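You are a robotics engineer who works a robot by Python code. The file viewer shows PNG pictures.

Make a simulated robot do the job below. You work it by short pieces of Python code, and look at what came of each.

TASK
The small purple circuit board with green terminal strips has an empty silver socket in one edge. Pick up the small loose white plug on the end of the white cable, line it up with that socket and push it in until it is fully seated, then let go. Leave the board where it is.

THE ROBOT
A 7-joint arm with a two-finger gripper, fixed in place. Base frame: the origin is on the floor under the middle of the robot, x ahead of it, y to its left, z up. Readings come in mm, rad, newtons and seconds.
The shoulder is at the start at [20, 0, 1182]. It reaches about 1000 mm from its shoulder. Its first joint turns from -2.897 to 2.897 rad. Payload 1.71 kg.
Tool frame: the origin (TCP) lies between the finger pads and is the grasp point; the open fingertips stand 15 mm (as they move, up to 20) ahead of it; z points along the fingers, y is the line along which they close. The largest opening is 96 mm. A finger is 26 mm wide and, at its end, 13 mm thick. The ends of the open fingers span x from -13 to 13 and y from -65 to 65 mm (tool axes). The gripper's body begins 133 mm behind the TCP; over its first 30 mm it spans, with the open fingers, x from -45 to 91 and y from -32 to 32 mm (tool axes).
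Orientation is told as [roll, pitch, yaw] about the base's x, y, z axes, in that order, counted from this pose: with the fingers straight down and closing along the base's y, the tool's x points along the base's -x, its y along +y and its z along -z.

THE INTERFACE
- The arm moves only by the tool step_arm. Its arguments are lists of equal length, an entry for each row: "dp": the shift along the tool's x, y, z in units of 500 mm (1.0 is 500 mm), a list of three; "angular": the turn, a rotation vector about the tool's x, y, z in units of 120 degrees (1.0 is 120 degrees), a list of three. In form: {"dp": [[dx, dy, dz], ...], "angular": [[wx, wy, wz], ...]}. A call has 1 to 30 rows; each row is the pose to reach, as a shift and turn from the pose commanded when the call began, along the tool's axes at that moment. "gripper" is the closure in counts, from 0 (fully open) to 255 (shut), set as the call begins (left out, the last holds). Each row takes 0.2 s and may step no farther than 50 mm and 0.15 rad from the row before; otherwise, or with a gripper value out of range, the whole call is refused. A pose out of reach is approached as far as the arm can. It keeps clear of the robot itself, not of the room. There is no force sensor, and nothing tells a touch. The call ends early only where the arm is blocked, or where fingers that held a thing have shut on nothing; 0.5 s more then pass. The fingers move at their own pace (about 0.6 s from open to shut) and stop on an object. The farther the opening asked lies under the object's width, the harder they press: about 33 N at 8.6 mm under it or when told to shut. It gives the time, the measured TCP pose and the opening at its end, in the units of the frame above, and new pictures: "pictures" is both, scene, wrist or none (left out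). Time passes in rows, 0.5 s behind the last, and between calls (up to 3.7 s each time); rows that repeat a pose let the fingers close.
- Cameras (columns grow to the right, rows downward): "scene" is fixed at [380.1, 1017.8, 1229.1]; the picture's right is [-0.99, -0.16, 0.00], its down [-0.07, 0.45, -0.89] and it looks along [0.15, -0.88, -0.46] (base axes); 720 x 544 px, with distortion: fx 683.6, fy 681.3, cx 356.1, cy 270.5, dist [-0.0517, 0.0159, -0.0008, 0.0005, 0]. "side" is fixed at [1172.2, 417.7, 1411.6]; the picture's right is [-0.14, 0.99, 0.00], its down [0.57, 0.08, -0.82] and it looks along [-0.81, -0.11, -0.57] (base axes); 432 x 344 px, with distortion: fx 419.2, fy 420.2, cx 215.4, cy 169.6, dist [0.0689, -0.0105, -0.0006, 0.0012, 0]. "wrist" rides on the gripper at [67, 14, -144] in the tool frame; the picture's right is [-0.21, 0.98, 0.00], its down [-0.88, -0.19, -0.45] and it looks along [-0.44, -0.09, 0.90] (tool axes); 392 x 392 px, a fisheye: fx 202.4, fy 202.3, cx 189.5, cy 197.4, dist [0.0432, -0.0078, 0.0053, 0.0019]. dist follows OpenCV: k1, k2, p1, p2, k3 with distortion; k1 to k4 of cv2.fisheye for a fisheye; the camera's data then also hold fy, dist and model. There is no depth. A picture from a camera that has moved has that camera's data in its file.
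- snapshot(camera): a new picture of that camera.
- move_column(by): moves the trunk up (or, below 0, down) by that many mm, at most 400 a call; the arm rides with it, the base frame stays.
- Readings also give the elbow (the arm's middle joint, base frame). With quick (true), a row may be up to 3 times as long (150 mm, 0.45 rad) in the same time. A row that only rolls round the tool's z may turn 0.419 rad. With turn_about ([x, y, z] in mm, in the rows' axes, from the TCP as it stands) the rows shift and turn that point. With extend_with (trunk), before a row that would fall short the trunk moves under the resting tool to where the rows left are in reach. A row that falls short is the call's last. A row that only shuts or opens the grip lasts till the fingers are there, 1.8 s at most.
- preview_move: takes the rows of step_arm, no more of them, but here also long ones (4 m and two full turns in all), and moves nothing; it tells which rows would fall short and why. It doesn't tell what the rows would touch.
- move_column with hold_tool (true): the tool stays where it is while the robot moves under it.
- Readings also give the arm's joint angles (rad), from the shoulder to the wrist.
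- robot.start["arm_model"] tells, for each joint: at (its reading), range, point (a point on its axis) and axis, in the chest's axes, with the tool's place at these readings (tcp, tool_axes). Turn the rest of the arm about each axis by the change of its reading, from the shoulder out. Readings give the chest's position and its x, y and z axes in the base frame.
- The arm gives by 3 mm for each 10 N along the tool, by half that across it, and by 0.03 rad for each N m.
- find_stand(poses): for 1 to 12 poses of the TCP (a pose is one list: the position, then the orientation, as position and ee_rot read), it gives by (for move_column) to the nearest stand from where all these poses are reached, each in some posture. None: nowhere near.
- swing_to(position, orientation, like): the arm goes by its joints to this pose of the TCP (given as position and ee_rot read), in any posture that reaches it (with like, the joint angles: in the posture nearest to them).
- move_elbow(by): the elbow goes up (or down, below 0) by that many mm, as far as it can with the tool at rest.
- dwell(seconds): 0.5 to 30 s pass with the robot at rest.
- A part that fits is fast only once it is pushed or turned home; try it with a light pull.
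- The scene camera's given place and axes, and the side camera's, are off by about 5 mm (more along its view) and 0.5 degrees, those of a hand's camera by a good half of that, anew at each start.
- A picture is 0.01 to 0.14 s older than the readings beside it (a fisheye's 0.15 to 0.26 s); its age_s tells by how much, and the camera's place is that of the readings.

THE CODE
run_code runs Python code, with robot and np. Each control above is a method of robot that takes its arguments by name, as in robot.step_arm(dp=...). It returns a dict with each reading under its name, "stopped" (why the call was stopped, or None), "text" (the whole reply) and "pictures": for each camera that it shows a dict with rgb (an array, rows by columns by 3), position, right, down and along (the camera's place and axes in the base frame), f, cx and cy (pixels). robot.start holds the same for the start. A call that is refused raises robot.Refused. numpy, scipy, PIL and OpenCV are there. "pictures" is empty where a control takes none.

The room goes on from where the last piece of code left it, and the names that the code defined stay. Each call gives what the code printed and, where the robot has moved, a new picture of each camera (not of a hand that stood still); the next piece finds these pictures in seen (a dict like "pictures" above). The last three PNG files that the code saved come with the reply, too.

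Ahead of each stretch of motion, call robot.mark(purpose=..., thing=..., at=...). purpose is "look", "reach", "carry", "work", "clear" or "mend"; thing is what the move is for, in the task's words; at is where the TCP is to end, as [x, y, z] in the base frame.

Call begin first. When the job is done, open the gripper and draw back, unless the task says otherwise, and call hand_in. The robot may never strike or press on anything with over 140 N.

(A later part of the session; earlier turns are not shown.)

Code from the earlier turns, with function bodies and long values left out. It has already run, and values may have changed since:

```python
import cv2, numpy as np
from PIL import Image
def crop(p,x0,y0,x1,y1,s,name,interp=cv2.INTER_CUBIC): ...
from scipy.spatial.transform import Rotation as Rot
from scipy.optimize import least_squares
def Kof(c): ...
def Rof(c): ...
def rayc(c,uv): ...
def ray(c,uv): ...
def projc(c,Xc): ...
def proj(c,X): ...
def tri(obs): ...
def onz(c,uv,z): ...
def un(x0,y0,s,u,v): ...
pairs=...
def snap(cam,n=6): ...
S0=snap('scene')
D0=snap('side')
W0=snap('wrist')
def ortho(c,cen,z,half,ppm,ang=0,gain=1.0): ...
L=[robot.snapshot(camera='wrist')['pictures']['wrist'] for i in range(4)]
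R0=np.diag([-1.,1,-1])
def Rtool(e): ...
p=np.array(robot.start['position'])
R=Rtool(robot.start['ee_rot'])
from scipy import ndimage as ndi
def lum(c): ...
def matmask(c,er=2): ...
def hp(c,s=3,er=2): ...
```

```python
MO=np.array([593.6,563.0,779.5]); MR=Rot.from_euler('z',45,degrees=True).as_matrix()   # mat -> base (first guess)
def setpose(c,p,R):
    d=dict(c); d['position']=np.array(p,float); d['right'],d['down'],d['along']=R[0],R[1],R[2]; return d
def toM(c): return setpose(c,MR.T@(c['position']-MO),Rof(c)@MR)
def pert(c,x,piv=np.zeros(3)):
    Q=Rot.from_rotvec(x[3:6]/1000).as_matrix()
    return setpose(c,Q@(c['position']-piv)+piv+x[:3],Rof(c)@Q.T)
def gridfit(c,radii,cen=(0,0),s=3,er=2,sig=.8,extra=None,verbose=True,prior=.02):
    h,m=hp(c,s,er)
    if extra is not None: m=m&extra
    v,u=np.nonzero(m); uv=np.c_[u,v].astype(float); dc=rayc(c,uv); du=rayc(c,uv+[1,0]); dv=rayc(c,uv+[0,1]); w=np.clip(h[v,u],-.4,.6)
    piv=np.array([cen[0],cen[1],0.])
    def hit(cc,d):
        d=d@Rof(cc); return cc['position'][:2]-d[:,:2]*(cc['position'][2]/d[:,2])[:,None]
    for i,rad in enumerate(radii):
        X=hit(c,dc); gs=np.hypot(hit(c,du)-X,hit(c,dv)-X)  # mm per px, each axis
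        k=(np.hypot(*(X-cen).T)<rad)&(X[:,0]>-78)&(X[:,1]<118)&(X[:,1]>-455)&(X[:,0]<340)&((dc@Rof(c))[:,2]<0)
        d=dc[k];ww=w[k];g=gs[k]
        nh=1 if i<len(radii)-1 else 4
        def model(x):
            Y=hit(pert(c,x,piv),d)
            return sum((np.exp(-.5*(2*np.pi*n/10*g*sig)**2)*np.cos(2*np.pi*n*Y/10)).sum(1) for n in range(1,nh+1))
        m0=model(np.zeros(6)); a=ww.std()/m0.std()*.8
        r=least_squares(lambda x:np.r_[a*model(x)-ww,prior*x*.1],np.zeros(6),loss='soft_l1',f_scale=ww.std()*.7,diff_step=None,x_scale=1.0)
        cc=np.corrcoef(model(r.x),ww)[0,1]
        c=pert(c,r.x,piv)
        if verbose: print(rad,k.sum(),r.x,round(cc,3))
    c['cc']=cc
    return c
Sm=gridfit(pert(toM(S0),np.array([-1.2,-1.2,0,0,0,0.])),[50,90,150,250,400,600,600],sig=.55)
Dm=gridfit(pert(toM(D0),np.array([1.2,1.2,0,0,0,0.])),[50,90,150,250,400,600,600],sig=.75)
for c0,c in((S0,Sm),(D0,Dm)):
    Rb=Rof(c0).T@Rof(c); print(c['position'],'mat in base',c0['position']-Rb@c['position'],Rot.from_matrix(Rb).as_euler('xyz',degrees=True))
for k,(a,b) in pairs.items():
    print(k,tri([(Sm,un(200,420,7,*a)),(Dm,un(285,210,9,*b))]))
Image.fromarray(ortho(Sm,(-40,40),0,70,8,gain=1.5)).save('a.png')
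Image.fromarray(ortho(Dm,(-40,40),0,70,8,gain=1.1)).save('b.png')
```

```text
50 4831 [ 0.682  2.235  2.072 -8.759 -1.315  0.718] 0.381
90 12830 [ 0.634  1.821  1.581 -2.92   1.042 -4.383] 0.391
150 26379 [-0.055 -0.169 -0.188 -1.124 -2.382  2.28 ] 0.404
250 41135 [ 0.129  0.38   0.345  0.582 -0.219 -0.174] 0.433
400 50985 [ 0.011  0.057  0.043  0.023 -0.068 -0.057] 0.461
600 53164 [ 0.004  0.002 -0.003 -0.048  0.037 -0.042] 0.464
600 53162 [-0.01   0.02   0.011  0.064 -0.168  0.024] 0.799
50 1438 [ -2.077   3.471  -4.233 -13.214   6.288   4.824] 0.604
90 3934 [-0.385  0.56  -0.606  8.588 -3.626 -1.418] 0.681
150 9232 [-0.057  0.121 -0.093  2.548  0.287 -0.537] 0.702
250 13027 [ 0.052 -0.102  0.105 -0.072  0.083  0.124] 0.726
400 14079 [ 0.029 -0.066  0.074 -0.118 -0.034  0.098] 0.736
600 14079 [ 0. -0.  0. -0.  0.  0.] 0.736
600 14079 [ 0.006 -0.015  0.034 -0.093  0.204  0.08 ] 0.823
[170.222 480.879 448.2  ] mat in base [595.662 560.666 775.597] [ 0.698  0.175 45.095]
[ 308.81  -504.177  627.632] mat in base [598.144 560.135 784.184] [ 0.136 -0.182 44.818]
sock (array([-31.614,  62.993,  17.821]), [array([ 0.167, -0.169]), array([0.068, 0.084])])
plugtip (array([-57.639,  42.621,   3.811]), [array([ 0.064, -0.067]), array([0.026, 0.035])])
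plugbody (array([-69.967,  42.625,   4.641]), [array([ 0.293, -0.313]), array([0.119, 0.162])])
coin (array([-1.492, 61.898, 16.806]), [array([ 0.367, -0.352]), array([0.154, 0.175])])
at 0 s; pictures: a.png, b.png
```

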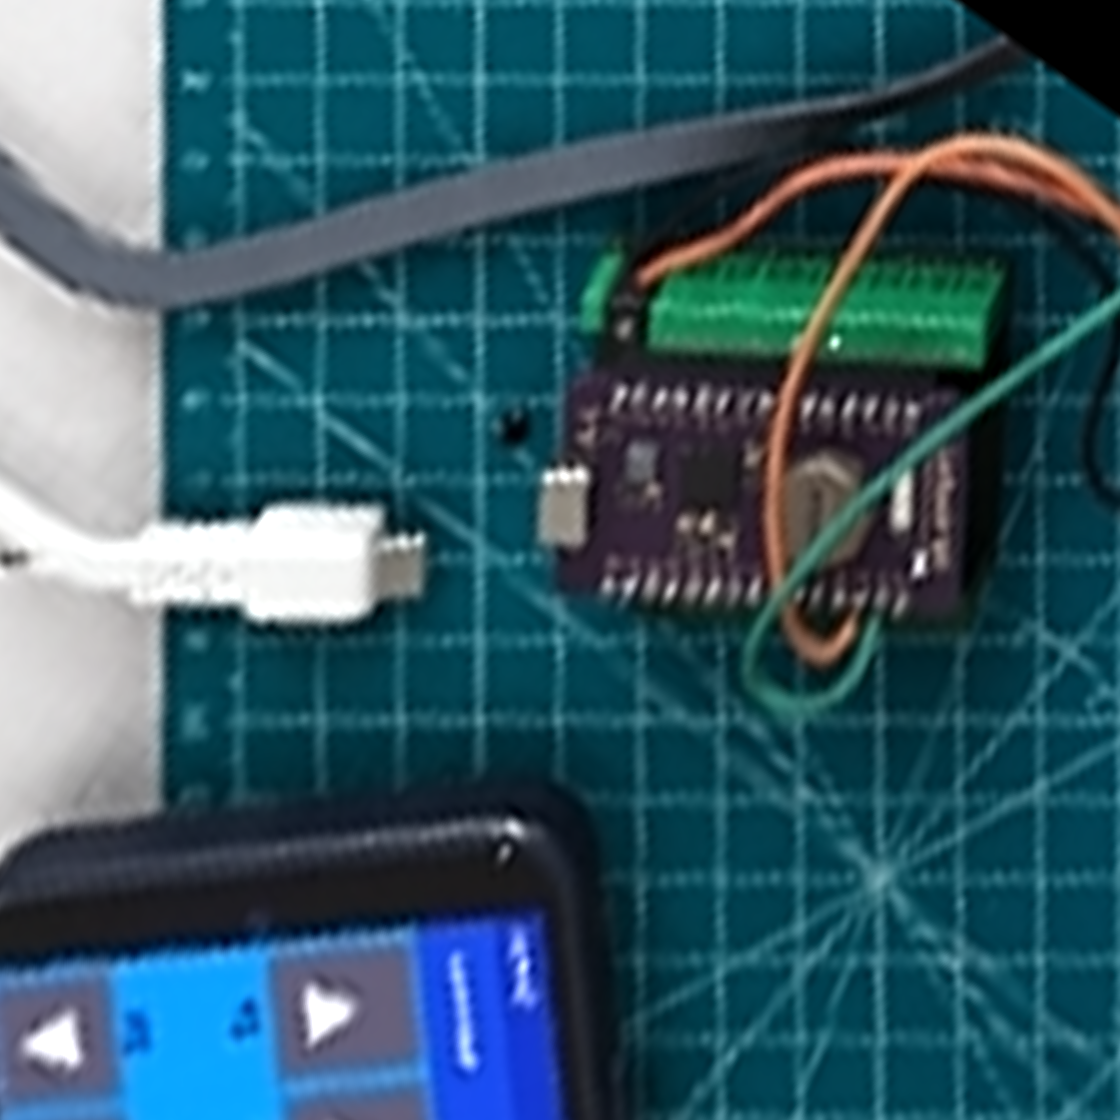

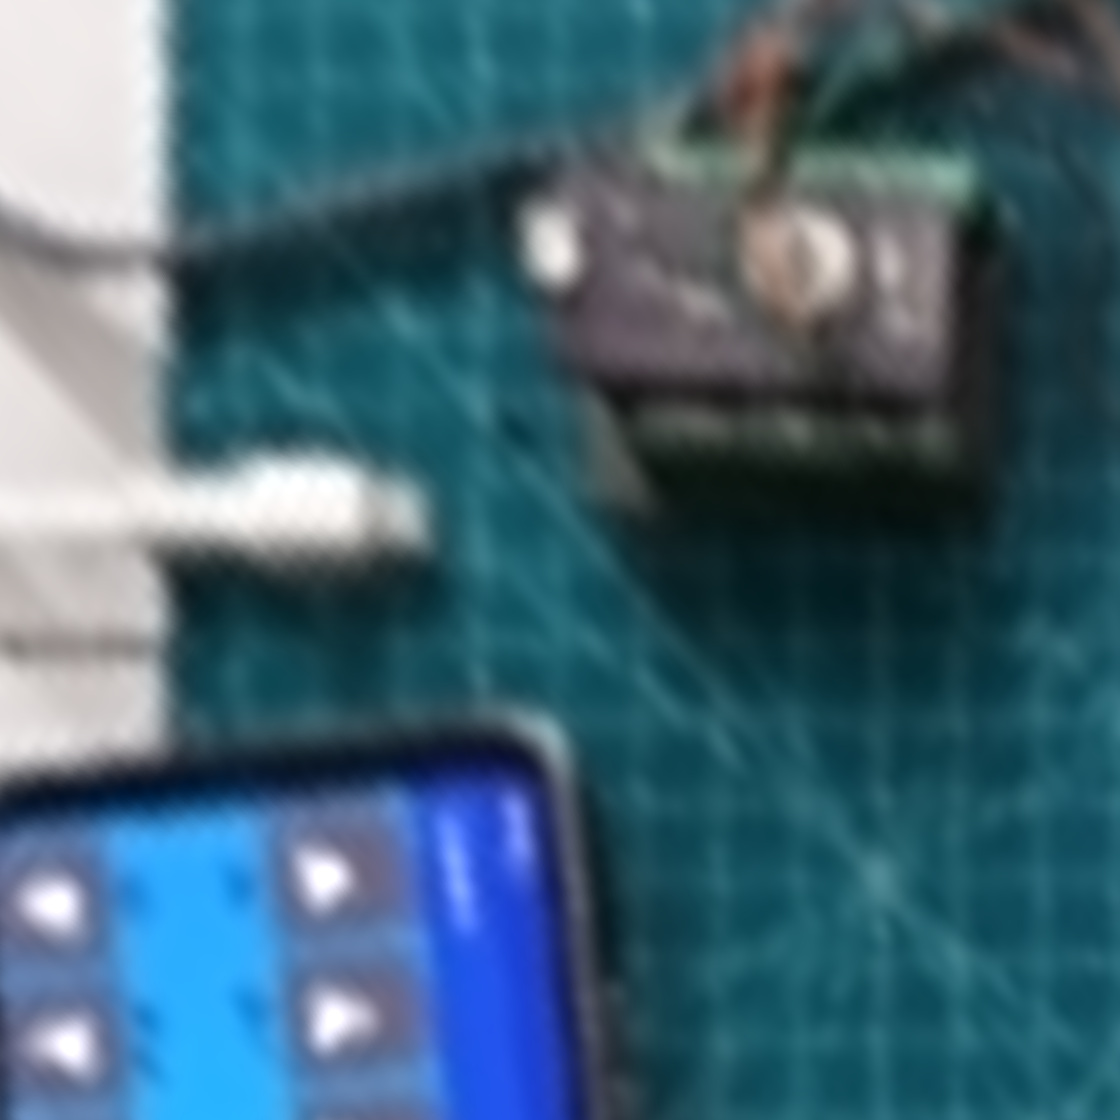

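```python
MO=np.array([596.5,560.5,780.])
def m2b(X): return MO+MR@np.array(X,float)
def Rlean(yaw,lean,roll=0): return Rtool([np.radians(roll),-np.radians(lean),np.radians(yaw)])
def eul(R): return Rot.from_matrix(R@R0.T).as_euler('xyz')
print(Rlean(45,10))
for lean in (0,2,3,4,5,6,8,10,12,15,20):
    Rg=Rlean(45,lean);Ri=Rlean(41.5,lean)
    g=m2b([-75,42.5,1])-Rg[:,2]*20; i=m2b([-45,64,14])-Ri[:,2]*20
    o=[]
    for ps in([[*g,*eul(Rg)]],[[*g,*eul(Rg)],[*i,*eul(Ri)]]):
        r=robot.find_stand(poses=[[float(x) for x in q] for q in ps]); o.append(r['text'])
    print(lean,g,i,o)
```

```text
[[-0.696 -0.707  0.123]
 [-0.696  0.707  0.123]
 [-0.174  0.    -0.985]]
0 [513.415 537.519 801.   ] [519.425 573.935 814.   ] ['by: None', 'by: None']
2 [512.921 537.025 800.988] [518.903 573.473 813.988] ['by: None', 'by: None']
3 [512.675 536.779 800.973] [518.641 573.241 813.973] ['by: None', 'by: None']
4 [512.428 536.533 800.951] [518.38  573.011 813.951] ['by: None', 'by: None']
5 [512.182 536.286 800.924] [518.12  572.78  813.924] ['by: -100.0', 'by: None']
6 [511.937 536.041 800.89 ] [517.86 572.55 813.89] ['by: -100.0', 'by: None']
8 [511.447 535.551 800.805] [517.341 572.091 813.805] ['by: -100.0', 'by: None']
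10 [510.959 535.063 800.696] [516.824 571.634 813.696] ['by: -100.0', 'by: None']
12 [510.475 534.579 800.563] [516.311 571.18  813.563] ['by: -100.0', 'by: -100.0']
15 [509.755 533.859 800.319] [515.548 570.505 813.319] ['by: -100.0', 'by: -100.0']
20 [508.578 532.682 799.794] [514.302 569.402 812.794] ['by: -100.0', 'by: -100.0']
at 0 s; pictures: scene, wrist, side
```

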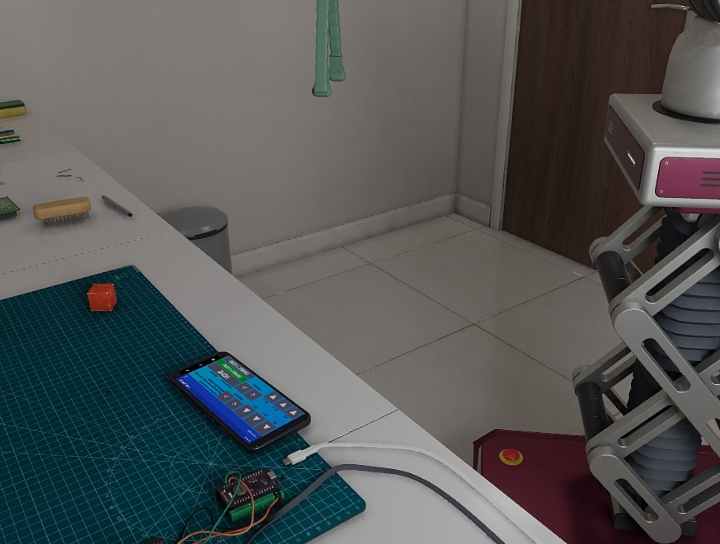

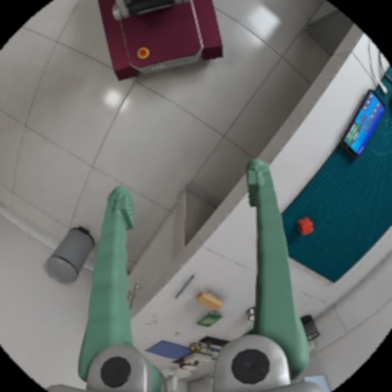

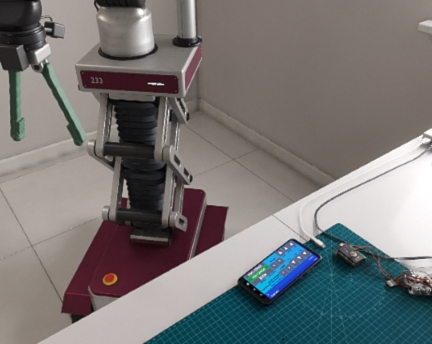

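```python
Pc=np.array(robot.start['position'],float);Rc=Rtool(robot.start['ee_rot'])
def rows(poses):
    return dict(dp=[[float(x) for x in Rc.T@(p-Pc)/500] for p,R in poses],angular=[[float(x) for x in Rot.from_matrix(Rc.T@R).as_rotvec()/np.radians(120)] for p,R in poses])
for dz in(0,110):
  for lean in (4,6,8,10,12,14,16,20):
    Ri=Rlean(41.5,lean); i=m2b([-45,64,14+dz])-Ri[:,2]*20
    r=robot.preview_move(**rows([(i,Ri)])); print(dz,lean,r['text'])
for lean in (10.5,11,11.5,12,12.5,13,14):
    Ri=Rlean(41.5,lean);o=[]
    for x in(-48,-45,-42,-39,-36):
        i=m2b([x,64,14])-Ri[:,2]*20; o.append(robot.find_stand(poses=[[float(x) for x in [*i,*eul(Ri)]]])['text'])
    print(lean,o)
```

```text
0 4 would fall short: row 1 (row 1: the arm is stretched; short by 8.0 mm and 0.017 rad; the last pose is in reach with the trunk moved by -50.0 mm; with extend_with the robot looks for a place from which the rows are in reach)
0 6 every row is in reach
0 8 every row is in reach
0 10 every row is in reach
0 12 every row is in reach
0 14 every row is in reach
0 16 every row is in reach
0 20 every row is in reach
110 4 every row is in reach
110 6 every row is in reach
110 8 every row is in reach
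110 10 every row is in reach
110 12 every row is in reach
110 14 every row is in reach
110 16 every row is in reach
110 20 every row is in reach
10.5 ['by: None', 'by: None', 'by: None', 'by: None', 'by: None']
11 ['by: -100.0', 'by: None', 'by: None', 'by: None', 'by: None']
11.5 ['by: -100.0', 'by: -100.0', 'by: None', 'by: None', 'by: None']
12 ['by: -100.0', 'by: -100.0', 'by: None', 'by: None', 'by: None']
12.5 ['by: -100.0', 'by: -100.0', 'by: -100.0', 'by: None', 'by: None']
13 ['by: -100.0', 'by: -100.0', 'by: -100.0', 'by: -100.0', 'by: None']
14 ['by: -100.0', 'by: -100.0', 'by: -100.0', 'by: -100.0', 'by: -100.0']
at 0 s; pictures: scene, wrist, side
```

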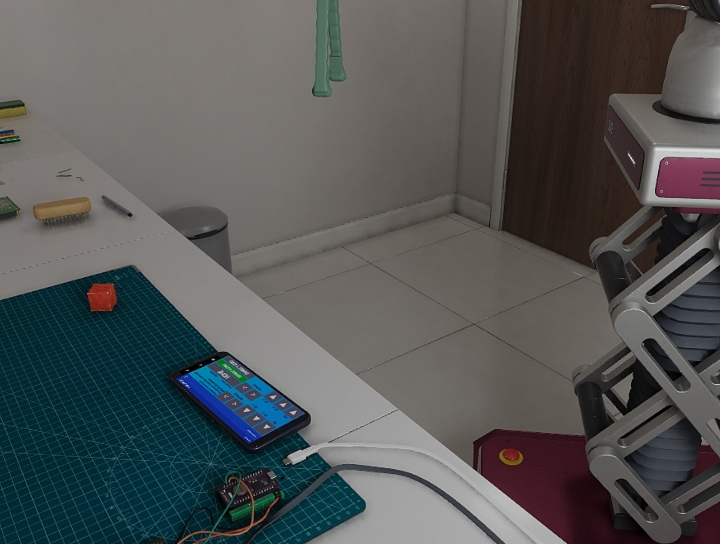

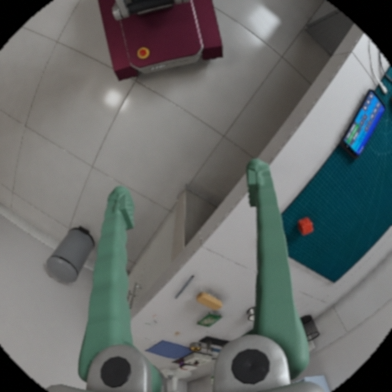

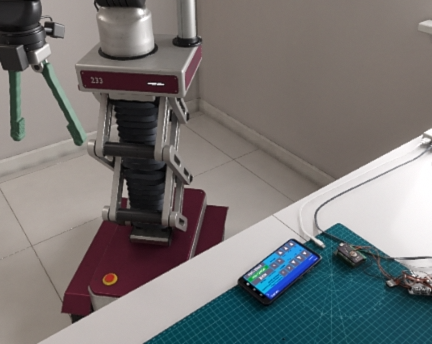

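```python
LEAN=7.0
Rg=Rlean(45,LEAN)
ph=m2b([-80,15,50])-Rg[:,2]*20
robot.mark(purpose='reach',thing='small loose white plug',at=[float(x) for x in m2b([-75,42.5,1])-Rg[:,2]*20])
r=robot.move_column(by=-100); print(r['text'])
Pc=Pc+[0,0,-100]
LOG=[]
def ease(t): return t*t*(3-2*t)
def line(p,R,n,arc=None):
    rv=Rot.from_matrix(Rc.T@R).as_rotvec(); o=[]
    for k in range(1,n+1):
        s=ease(k/n); q=Pc+(p-Pc)*s
        if arc is not None: q=q+np.array(arc)*4*s*(1-s)
        o.append((q,Rc@Rot.from_rotvec(rv*s).as_matrix()))
    return o
def go(poses,**kw):
    global Pc,Rc
    r=robot.step_arm(**rows(poses),**kw)
    Pc,Rc=poses[-1][0].copy(),poses[-1][1].copy()
    LOG.append(dict(Pc=Pc.copy(),Rc=Rc.copy(),r=r))
    print(r['text']); print('cmd',Pc,eul(Rc),'stopped',r['stopped']); return r
ps=line(ph,Rg,16,arc=[0,0,20])
print(robot.preview_move(**rows(ps))['text'])
r=go(ps,gripper=190)
def snapall(n=6):
    s,d,w=snap('scene',n),snap('side',n),snap('wrist',n)
    s=setpose(s,Sm['position'],Rof(Sm)); d=setpose(d,Dm['position'],Rof(Dm))
    LOG[-1].update(S=s,D=d,W=w); return s,d,w
S1,D1,W1=snapall()
crop(W1,100,80,330,310,5,'a.png',cv2.INTER_LANCZOS4)
crop(np.clip(S1['f32']*1.4,0,255).astype(np.uint8),220,330,350,500,7,'b.png',cv2.INTER_LANCZOS4)
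crop(D1,250,160,370,290,8,'c.png',cv2.INTER_LANCZOS4)
```

```text
time: 1.8
position: [581.0, 34.5, 945.9]
ee_rot: [-0.001, 0.003, 0.001]
finger_gap: 95.9
joint angles: [-0.063, 0.59, 0.002, 1.669, -0.002, 0.869, 0.066]
elbow: [274.7, 16.7, 1394.5]
trunk travel left (down, up): [-162.0, 224.0]
chest position: [17.8, -0.3, 1080.8]
chest axes: [[0.9999, 0.0005, -0.0166], [-0.0005, 1.0, 0.0], [0.0166, 0.0, 0.9999]]
every row is in reach
time: 6.0
position: [527.0, 515.2, 851.7]
ee_rot: [-0.003, -0.124, 0.78]
finger_gap: 24.2
joint angles: [-0.74, 1.045, 0.159, 1.061, -0.195, 0.915, 0.14]
elbow: [283.8, 250.6, 1251.8]
joints allow a turn about the tool's z of: [3.316, -3.491]
trunk travel left (down, up): [-162.0, 224.0]
chest position: [17.7, -0.3, 1081.0]
chest axes: [[0.9999, 0.0001, -0.0165], [-0.0001, 1.0, 0.0], [0.0165, 0.0, 0.9999]]
cmd [527.601 512.815 849.851] [ 0.    -0.122  0.785] stopped None
at 6 s; pictures: scene, wrist, side, a.png, b.png, c.png
```

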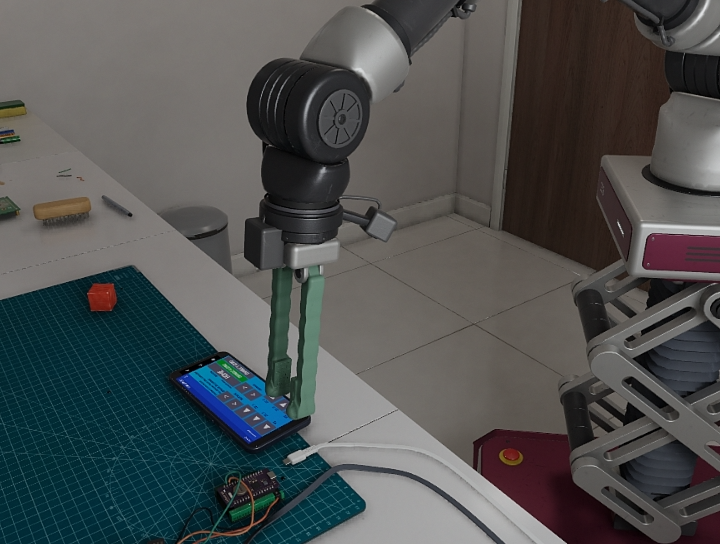

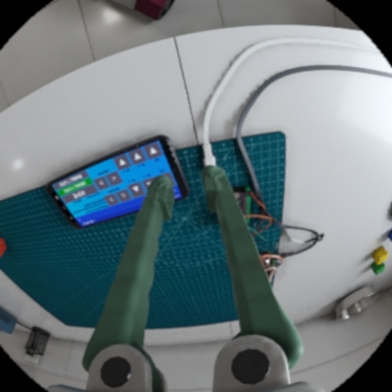

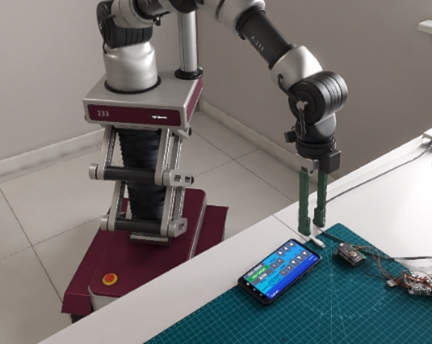

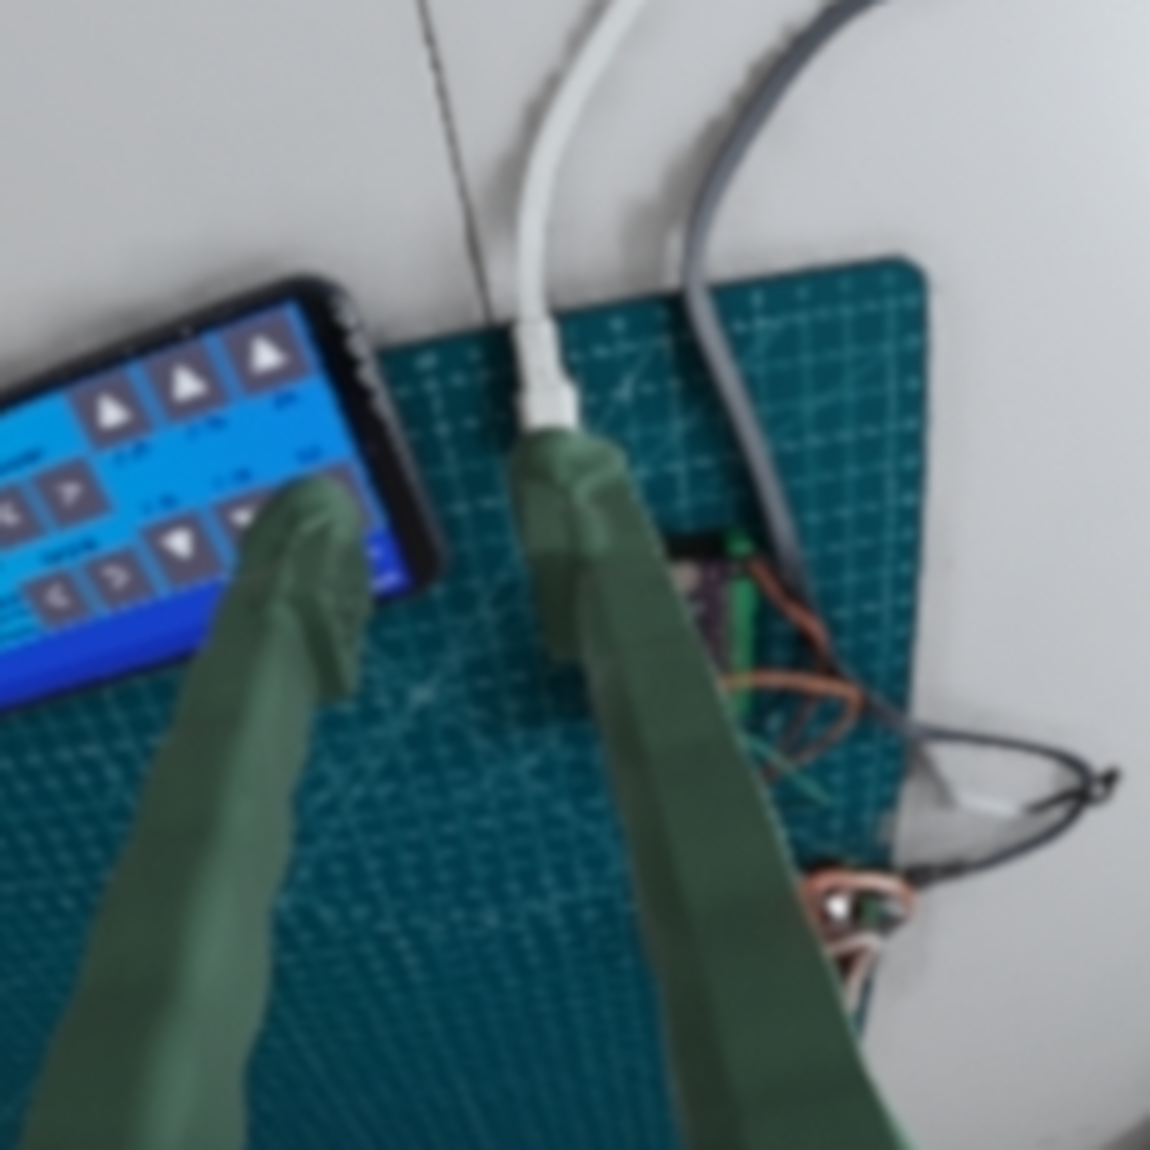

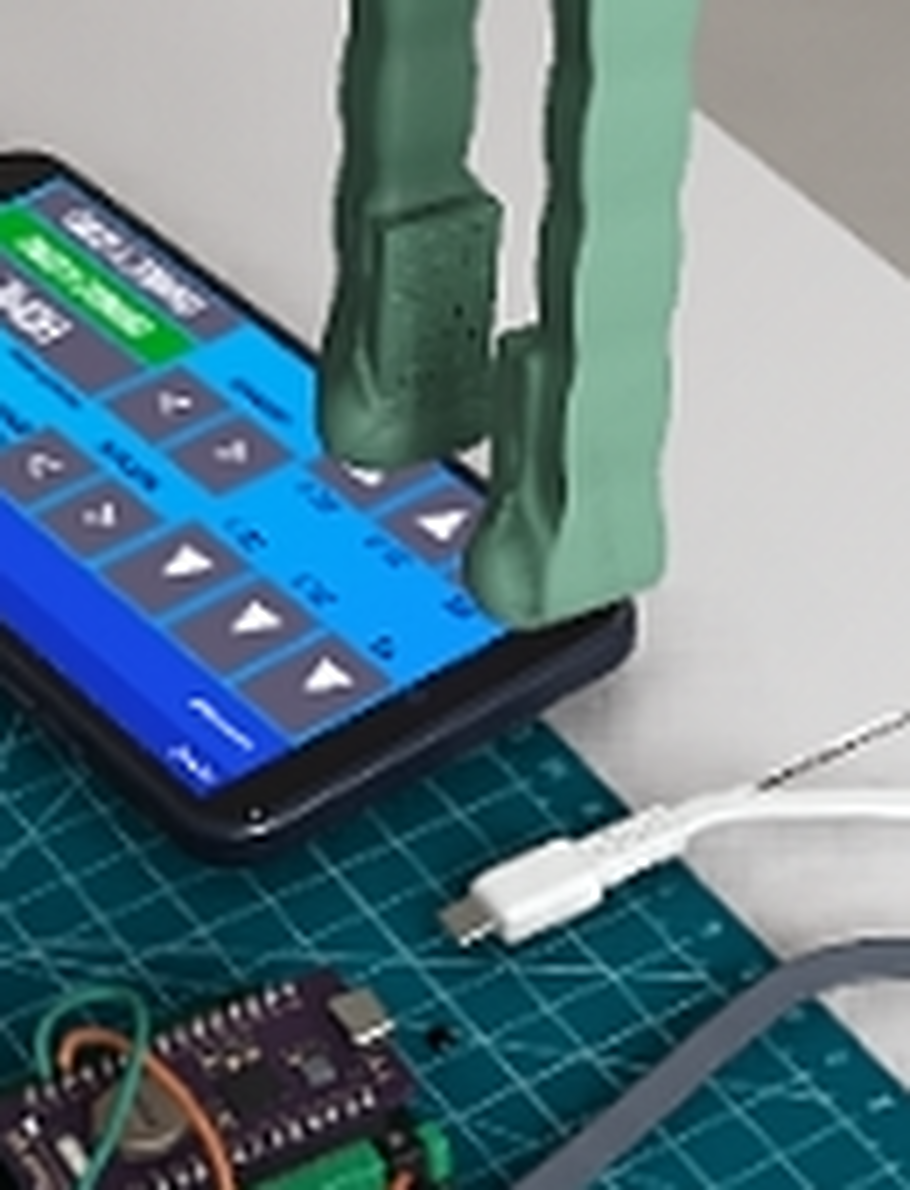

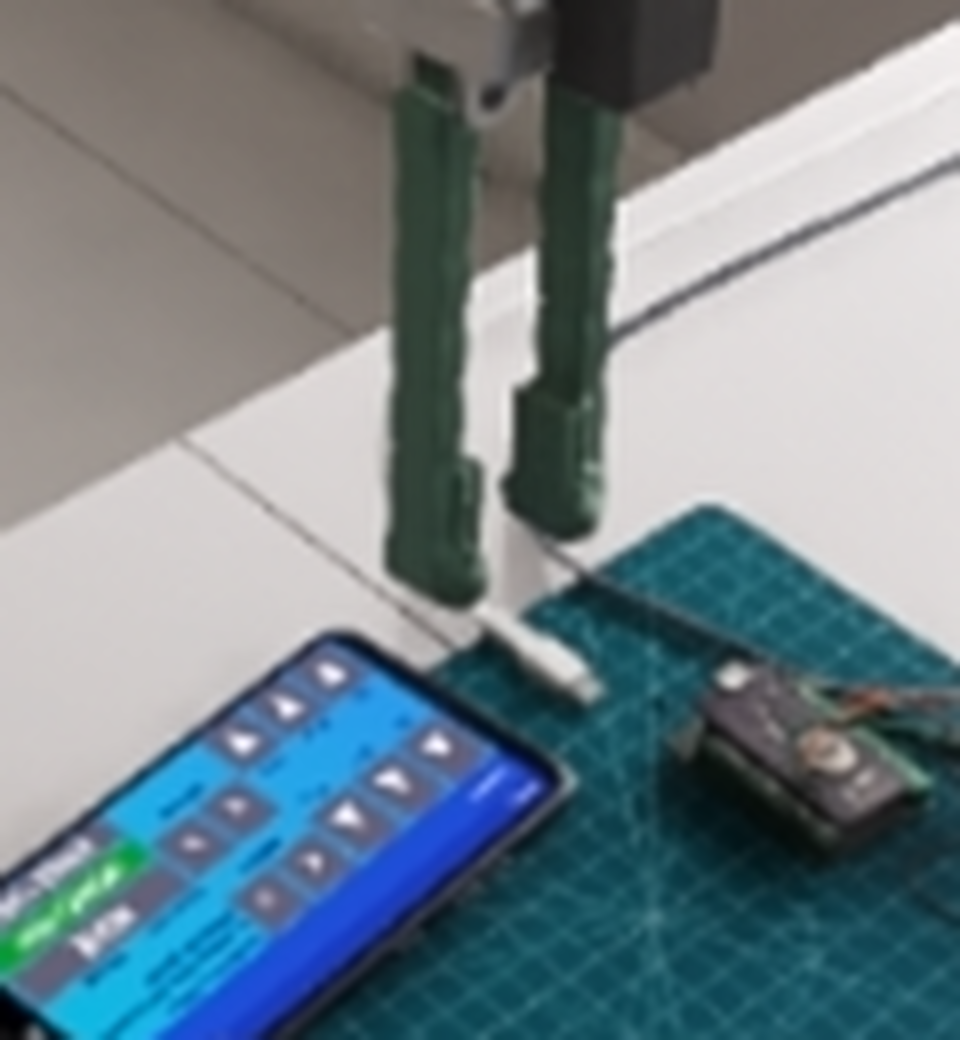

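```python
Wm=toM(W1)
Image.fromarray(ortho(Wm,(-20,30),0,110,5,gain=1.5)).save('a.png')
print(Wm['position'])
def fingermask(c):
    f=cv2.GaussianBlur(c['f32'],(0,0),0.8); return (f[...,1]>1.1*f[...,2])&(f[...,1]>1.1*f[...,0])
ex=~ndi.binary_dilation(fingermask(W1),iterations=3)
h,m=hp(Wm); m&=ex; v,u=np.nonzero(m); X=onz(Wm,np.c_[u,v],0); k=np.hypot(X[:,0]+30,X[:,1]-30)<90
for ax in(0,1):
    z=(h[v,u][k]*np.exp(2j*np.pi*X[k,ax]/10)).mean(); print(abs(z),np.angle(z)/2/np.pi*10)
crop(np.clip(W1['f32']*2,0,255).astype(np.uint8),130,145,250,235,10,'b.png',cv2.INTER_LANCZOS4)
crop(np.clip(S1['f32']*1.8,0,255).astype(np.uint8),255,345,325,425,14,'c.png',cv2.INTER_LANCZOS4)
p=np.array(r['position']);R=Rtool(r['ee_rot']); print(R.T@(W1['position']-p), Rof(W1)@R)
```

```text
[-167.372   31.325  208.5  ]
0.020782701746527767 -3.416164753342361
0.017319042145394085 -4.730158231386328
[  68.69    13.308 -146.461] [[-0.206  0.979  0.001]
 [-0.877 -0.184 -0.444]
 [-0.435 -0.092  0.896]]
at 6 s; pictures: a.png, b.png, c.png
```

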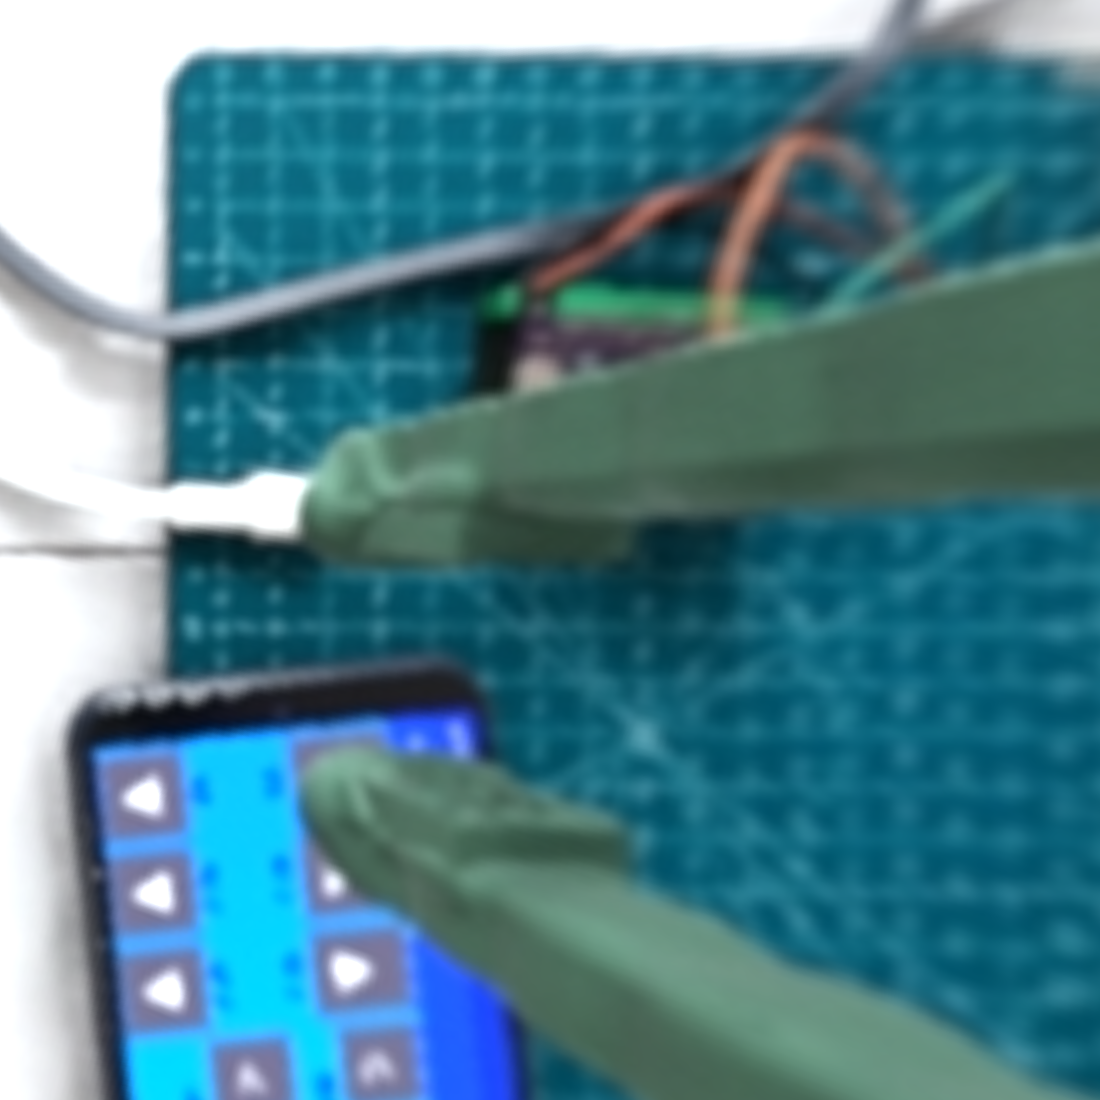

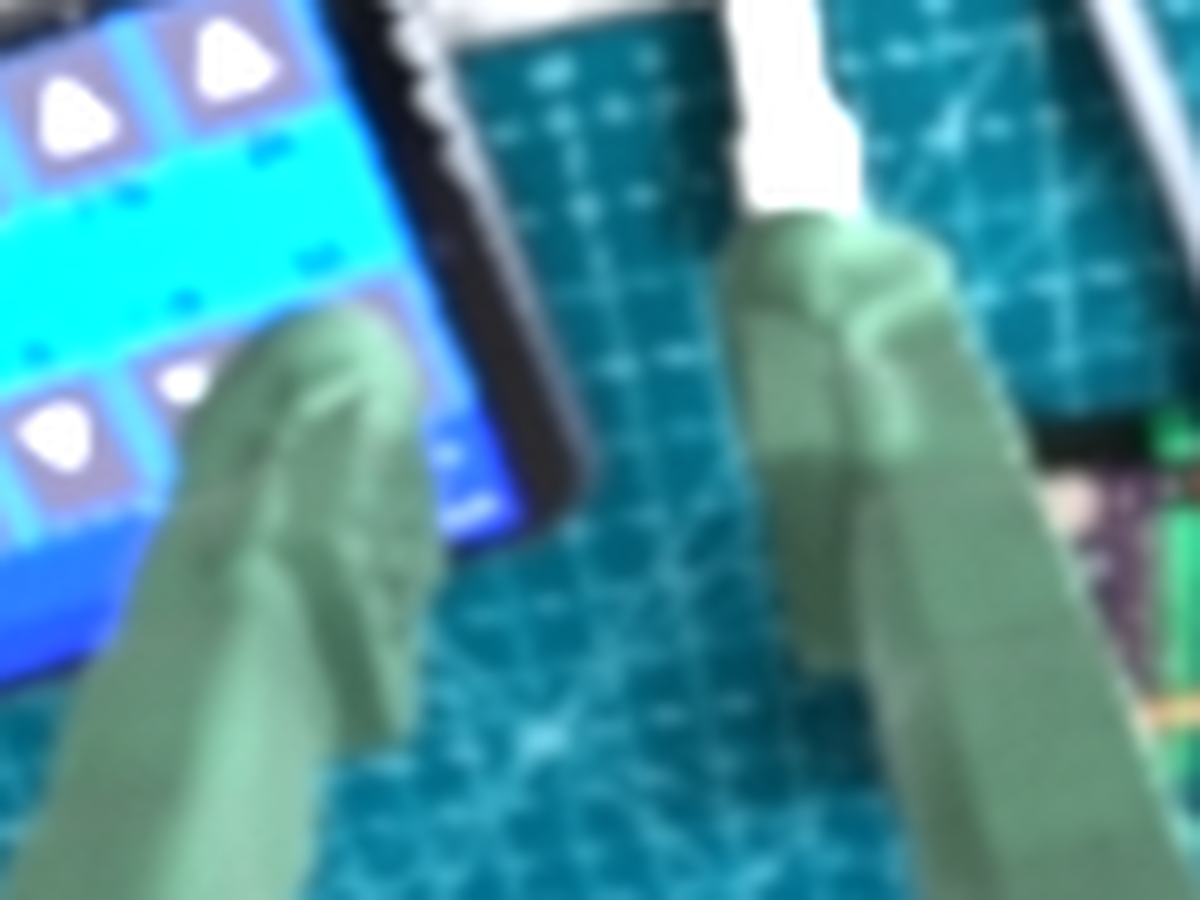

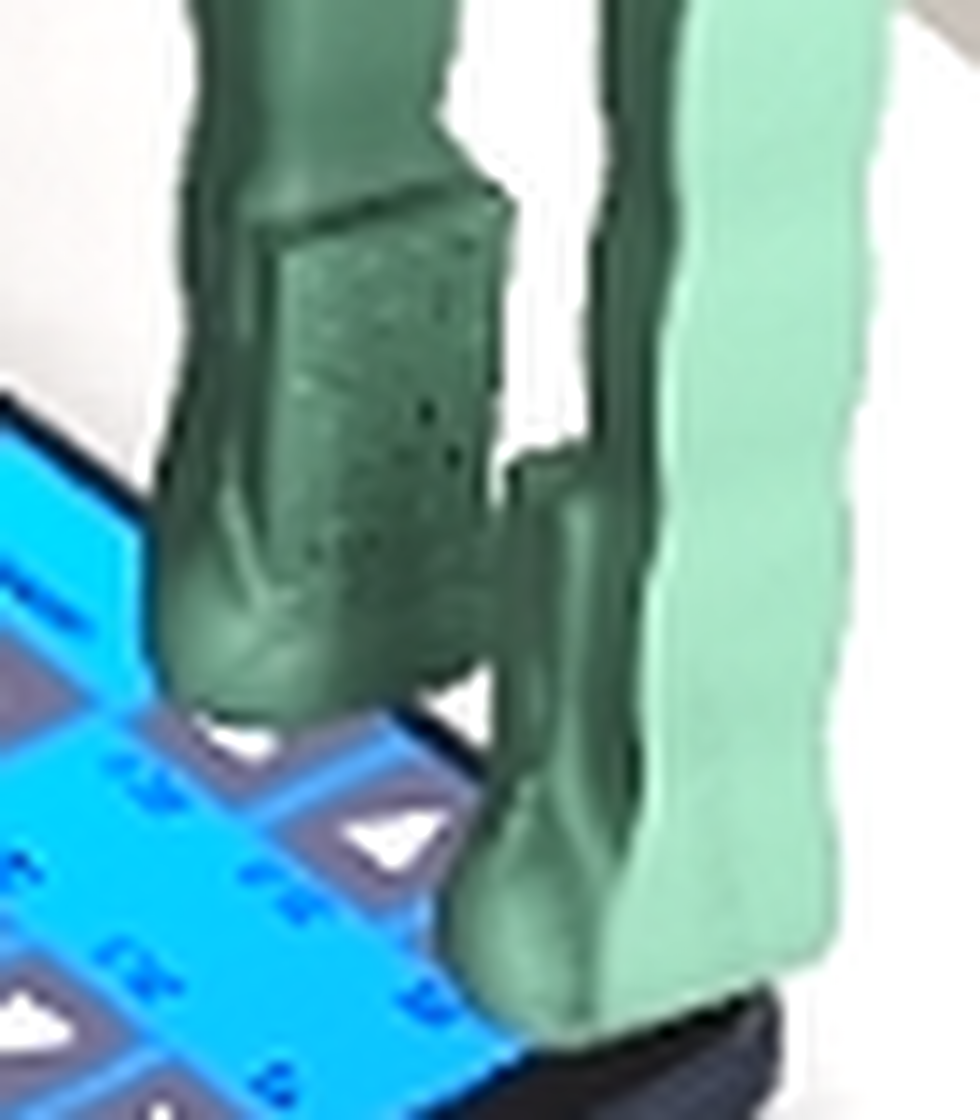

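```python
def o2m(u,v,cen,half,ppm,z=0): n=2*half*ppm; return np.array([cen[0]+(u+.5-n/2)/ppm,cen[1]-(v+.5-n/2)/ppm,z])
pts=[((643,738),(0,0)),((220,100),(-80,120)),((222,628),(-80,20)),((380,100),(-50,120)),((380,628),(-50,20))]
uv=np.array([proj(Wm,o2m(*a,(-20,30),110,5)) for a,b in pts]); XX=np.array([[*b,0] for a,b in pts],float)
f=least_squares(lambda x:np.r_[(proj(pert(Wm,x,Wm['position']),XX)-uv).ravel(),x[3:]*.05],np.zeros(6)); print(f.x,f.fun)
W1m=gridfit(pert(Wm,f.x,Wm['position']),[70,110,160,220,220],cen=(-30,30),sig=.9,extra=ex)
print(W1m['position'])
Rb=Rof(W1).T@Rof(W1m); print('mat in base',W1['position']-Rb@W1m['position'],Rot.from_matrix(Rb).as_euler('xyz',degrees=True))
# far pad top corners (inner face), near pad top front corner
A=tri([(S1,un(255,345,14,275,255)),(W1m,un(130,145,10,402,735)),(D1,un(250,160,8,480,462))]);print(A)
B=tri([(S1,un(255,345,14,512,197)),(W1m,un(130,145,10,325,555))]);print(B)
C=tri([(S1,un(255,345,14,508,468)),(W1m,un(130,145,10,808,672)),(D1,un(250,160,8,560,405))]);print(C)
def b2m(p): return MR.T@(np.array(p)-MO)
print('tcp cmd',b2m(Pc),'read',b2m(r['position']))
Rm=MR.T@Rc
for X in(A,B,C): print(Rm.T@(X[0]-b2m(Pc)))
print('cam in cmd tool',Rm.T@(W1m['position']-b2m(Pc)),Rof(W1m)@Rm)
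Image.fromarray(ortho(W1m,(-20,30),0,110,5,gain=1.5)).save('a.png')
```

```text
[ 10.178   4.301 -11.624   2.253  -0.529   1.96 ] [ 0.404  0.057  0.043  0.201 -0.188 -0.189 -0.017 -0.017 -0.196 -0.04   0.113 -0.026  0.098]
70 3022 [-0.686 -0.343  1.504 -3.815  0.845 -7.358] 0.635
110 5505 [-0.107 -0.016  0.11   5.582 -0.722  6.508] 0.661
160 7801 [ 0.079 -0.003 -0.116  4.204 -1.309  2.665] 0.667
220 10967 [-0.001  0.001  0.009 -0.138 -0.006  0.225] 0.693
220 10961 [-0.002  0.041 -0.066 -0.454 -0.483 -0.194] 0.723
[-158.247   33.991  198.126]
mat in base [593.026 550.266 790.295] [-0.437  0.125 44.781]
(array([-73.218,   5.299,  88.562]), [array([ 0.421, -0.526]), array([-0.097, -0.113]), array([0.233, 0.271])])
(array([-89.413,   5.317,  87.235]), [array([-1.403, -0.953]), array([ 1.329, -2.033])])
(array([-73.804,  34.561,  89.641]), [array([ 0.427, -2.097]), array([ 0.869, -1.163]), array([0.494, 0.829])])
tcp cmd [-82.437  15.     69.851] read [-81.176  17.112  71.7  ]
[-11.431  -9.701 -17.448]
[  4.805  -9.683 -18.104]
[-10.981  19.561 -18.591]
cam in cmd tool [  59.612   18.991 -136.558] [[-0.208  0.978 -0.005]
 [-0.875 -0.188 -0.447]
 [-0.438 -0.089  0.895]]
at 6 s; pictures: a.png
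```

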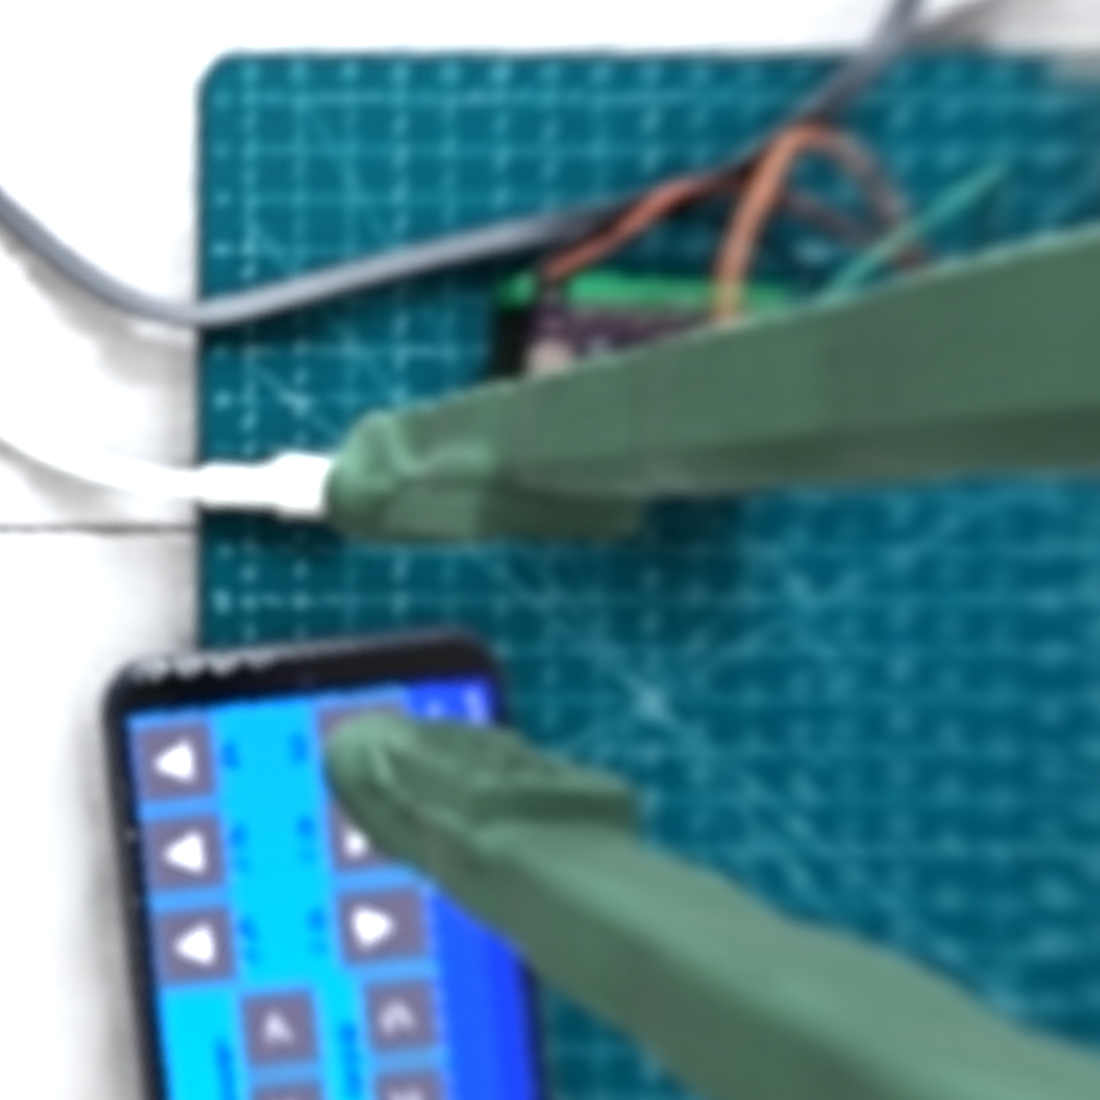

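```python
def segdist(o,d,a,b):
    t=np.linspace(0,1,201)[:,None]; Q=a+(b-a)*t-o
    return np.linalg.norm(Q-np.outer(Q@d,d),axis=1).min()
obs=[]
for q in[(150,600),(160,680),(200,712),(270,725),(380,710),(480,668)]: obs.append((S1,un(255,345,14,*q),-1))
for q in[(465,850),(438,920),(455,990),(510,1035)]: obs.append((S1,un(255,345,14,*q),1))
for q in[(260,325),(330,305),(390,330),(418,390)]: obs.append((W1m,un(130,145,10,*q),-1))
for q in[(722,290),(740,235),(800,212),(880,222)]: obs.append((W1m,un(130,145,10,*q),1))
for q in[(485,580),(472,603),(450,606)]: obs.append((D1,un(250,160,8,*q),-1))
for q in[(503,495),(512,515),(545,533),(575,540),(597,525)]: obs.append((D1,un(250,160,8,*q),1))
def res(x):
    c=x[:3];a,b,rr=x[3:]
    return [segdist(cam['position'],ray(cam,uv),c+Rm@[a,s*b,0],c+Rm@[-a,s*b,0])-rr for cam,uv,s in obs]
f=least_squares(res,np.r_[b2m(Pc)+Rm@[-3,5,14],7,18,6],diff_step=1e-3);print(f.x,f.fun); CAP=f.x.copy()
print('capsule centre in cmd tool',Rm.T@(CAP[:3]-b2m(Pc)),' cam from capsule centre',Rm.T@(W1m['position']-CAP[:3]))
def onplane(c,uv,p0,n):
    d=ray(c,uv); return c['position']+d*((p0-c['position'])@n)/(d@n)
for yy in(24,25,26):
  print(yy,[Rm.T@(onplane(S1,un(255,345,14,*q),CAP[:3]+Rm[:,1]*yy,Rm[:,1])-CAP[:3]) for q in[(600,1035),(830,955)]],[Rm.T@(onplane(D1,un(250,160,8,*q),CAP[:3]-Rm[:,1]*yy,Rm[:,1])-CAP[:3]) for q in[(388,568)]],Rm.T@(onplane(W1m,un(130,145,10,950,262),CAP[:3]+Rm[:,1]*yy,Rm[:,1])-CAP[:3]))
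def view(c,X,half,s,name=None,lines=(),pts=(),gain=1.0,gamma=1.0,interp=cv2.INTER_LANCZOS4):
    u,v=np.round(proj(c,np.array(X,float))).astype(int); x0,y0=u-half,v-half
    im=(np.clip(c['f32']*gain/255,0,1)**gamma*255).astype(np.float32)[y0:y0+2*half,x0:x0+2*half]
    im=np.ascontiguousarray(np.clip(cv2.resize(im,None,fx=s,fy=s,interpolation=interp),0,255).astype(np.uint8))
    tf=lambda P:((proj(c,np.atleast_2d(np.array(P,float)))-[x0,y0]+.5)*s-.5)
    for L,col in lines: cv2.polylines(im,[np.round(tf(L)*16).astype(np.int32)],False,col,1,cv2.LINE_AA,4)
    for L,col in pts:
        for q in tf(L): cv2.circle(im,tuple(int(t) for t in np.round(q)),2,col,-1)
    if name: Image.fromarray(im).save(name); print(name,x0,y0,s)
    return im
view(S1,(-72,42.5,3),28,20,'a.png',gain=1.2)
view(D1,(-72,42.5,3),18,30,'b.png')
view(W1m,(-78,42.5,3),22,24,'c.png',gain=1.1)
```

```text
[-77.112  20.049  54.831   5.405  20.085   7.501] [-0.234  0.022 -0.341 -0.345  0.742  1.024  0.085  0.354  0.61   0.594  0.48  -0.356 -0.455 -0.541  0.028  0.243 -0.727  0.29  -0.326 -0.471 -0.758 -0.029
  0.306 -0.166 -0.341  0.311]
capsule centre in cmd tool [-3.456  5.049 15.557]  cam from capsule centre [  63.068   13.942 -152.114]
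24 [array([-4.194, 24.   ,  7.14 ]), array([13.608, 24.   ,  6.679])] [array([ 12.734, -24.   ,   5.211])] [ 29.742  24.    -63.241]
25 [array([-4.856, 25.   ,  6.298]), array([12.905, 25.   ,  5.839])] [array([ 11.803, -25.   ,   4.158])] [ 26.429  25.    -54.406]
26 [array([-5.518, 26.   ,  5.457]), array([12.202, 26.   ,  4.999])] [array([ 10.872, -26.   ,   3.105])] [ 23.116  26.    -45.57 ]
a.png 271 427 20
b.png 300 224 30
c.png 186 133 24
at 6 s; pictures: a.png, b.png, c.png
```

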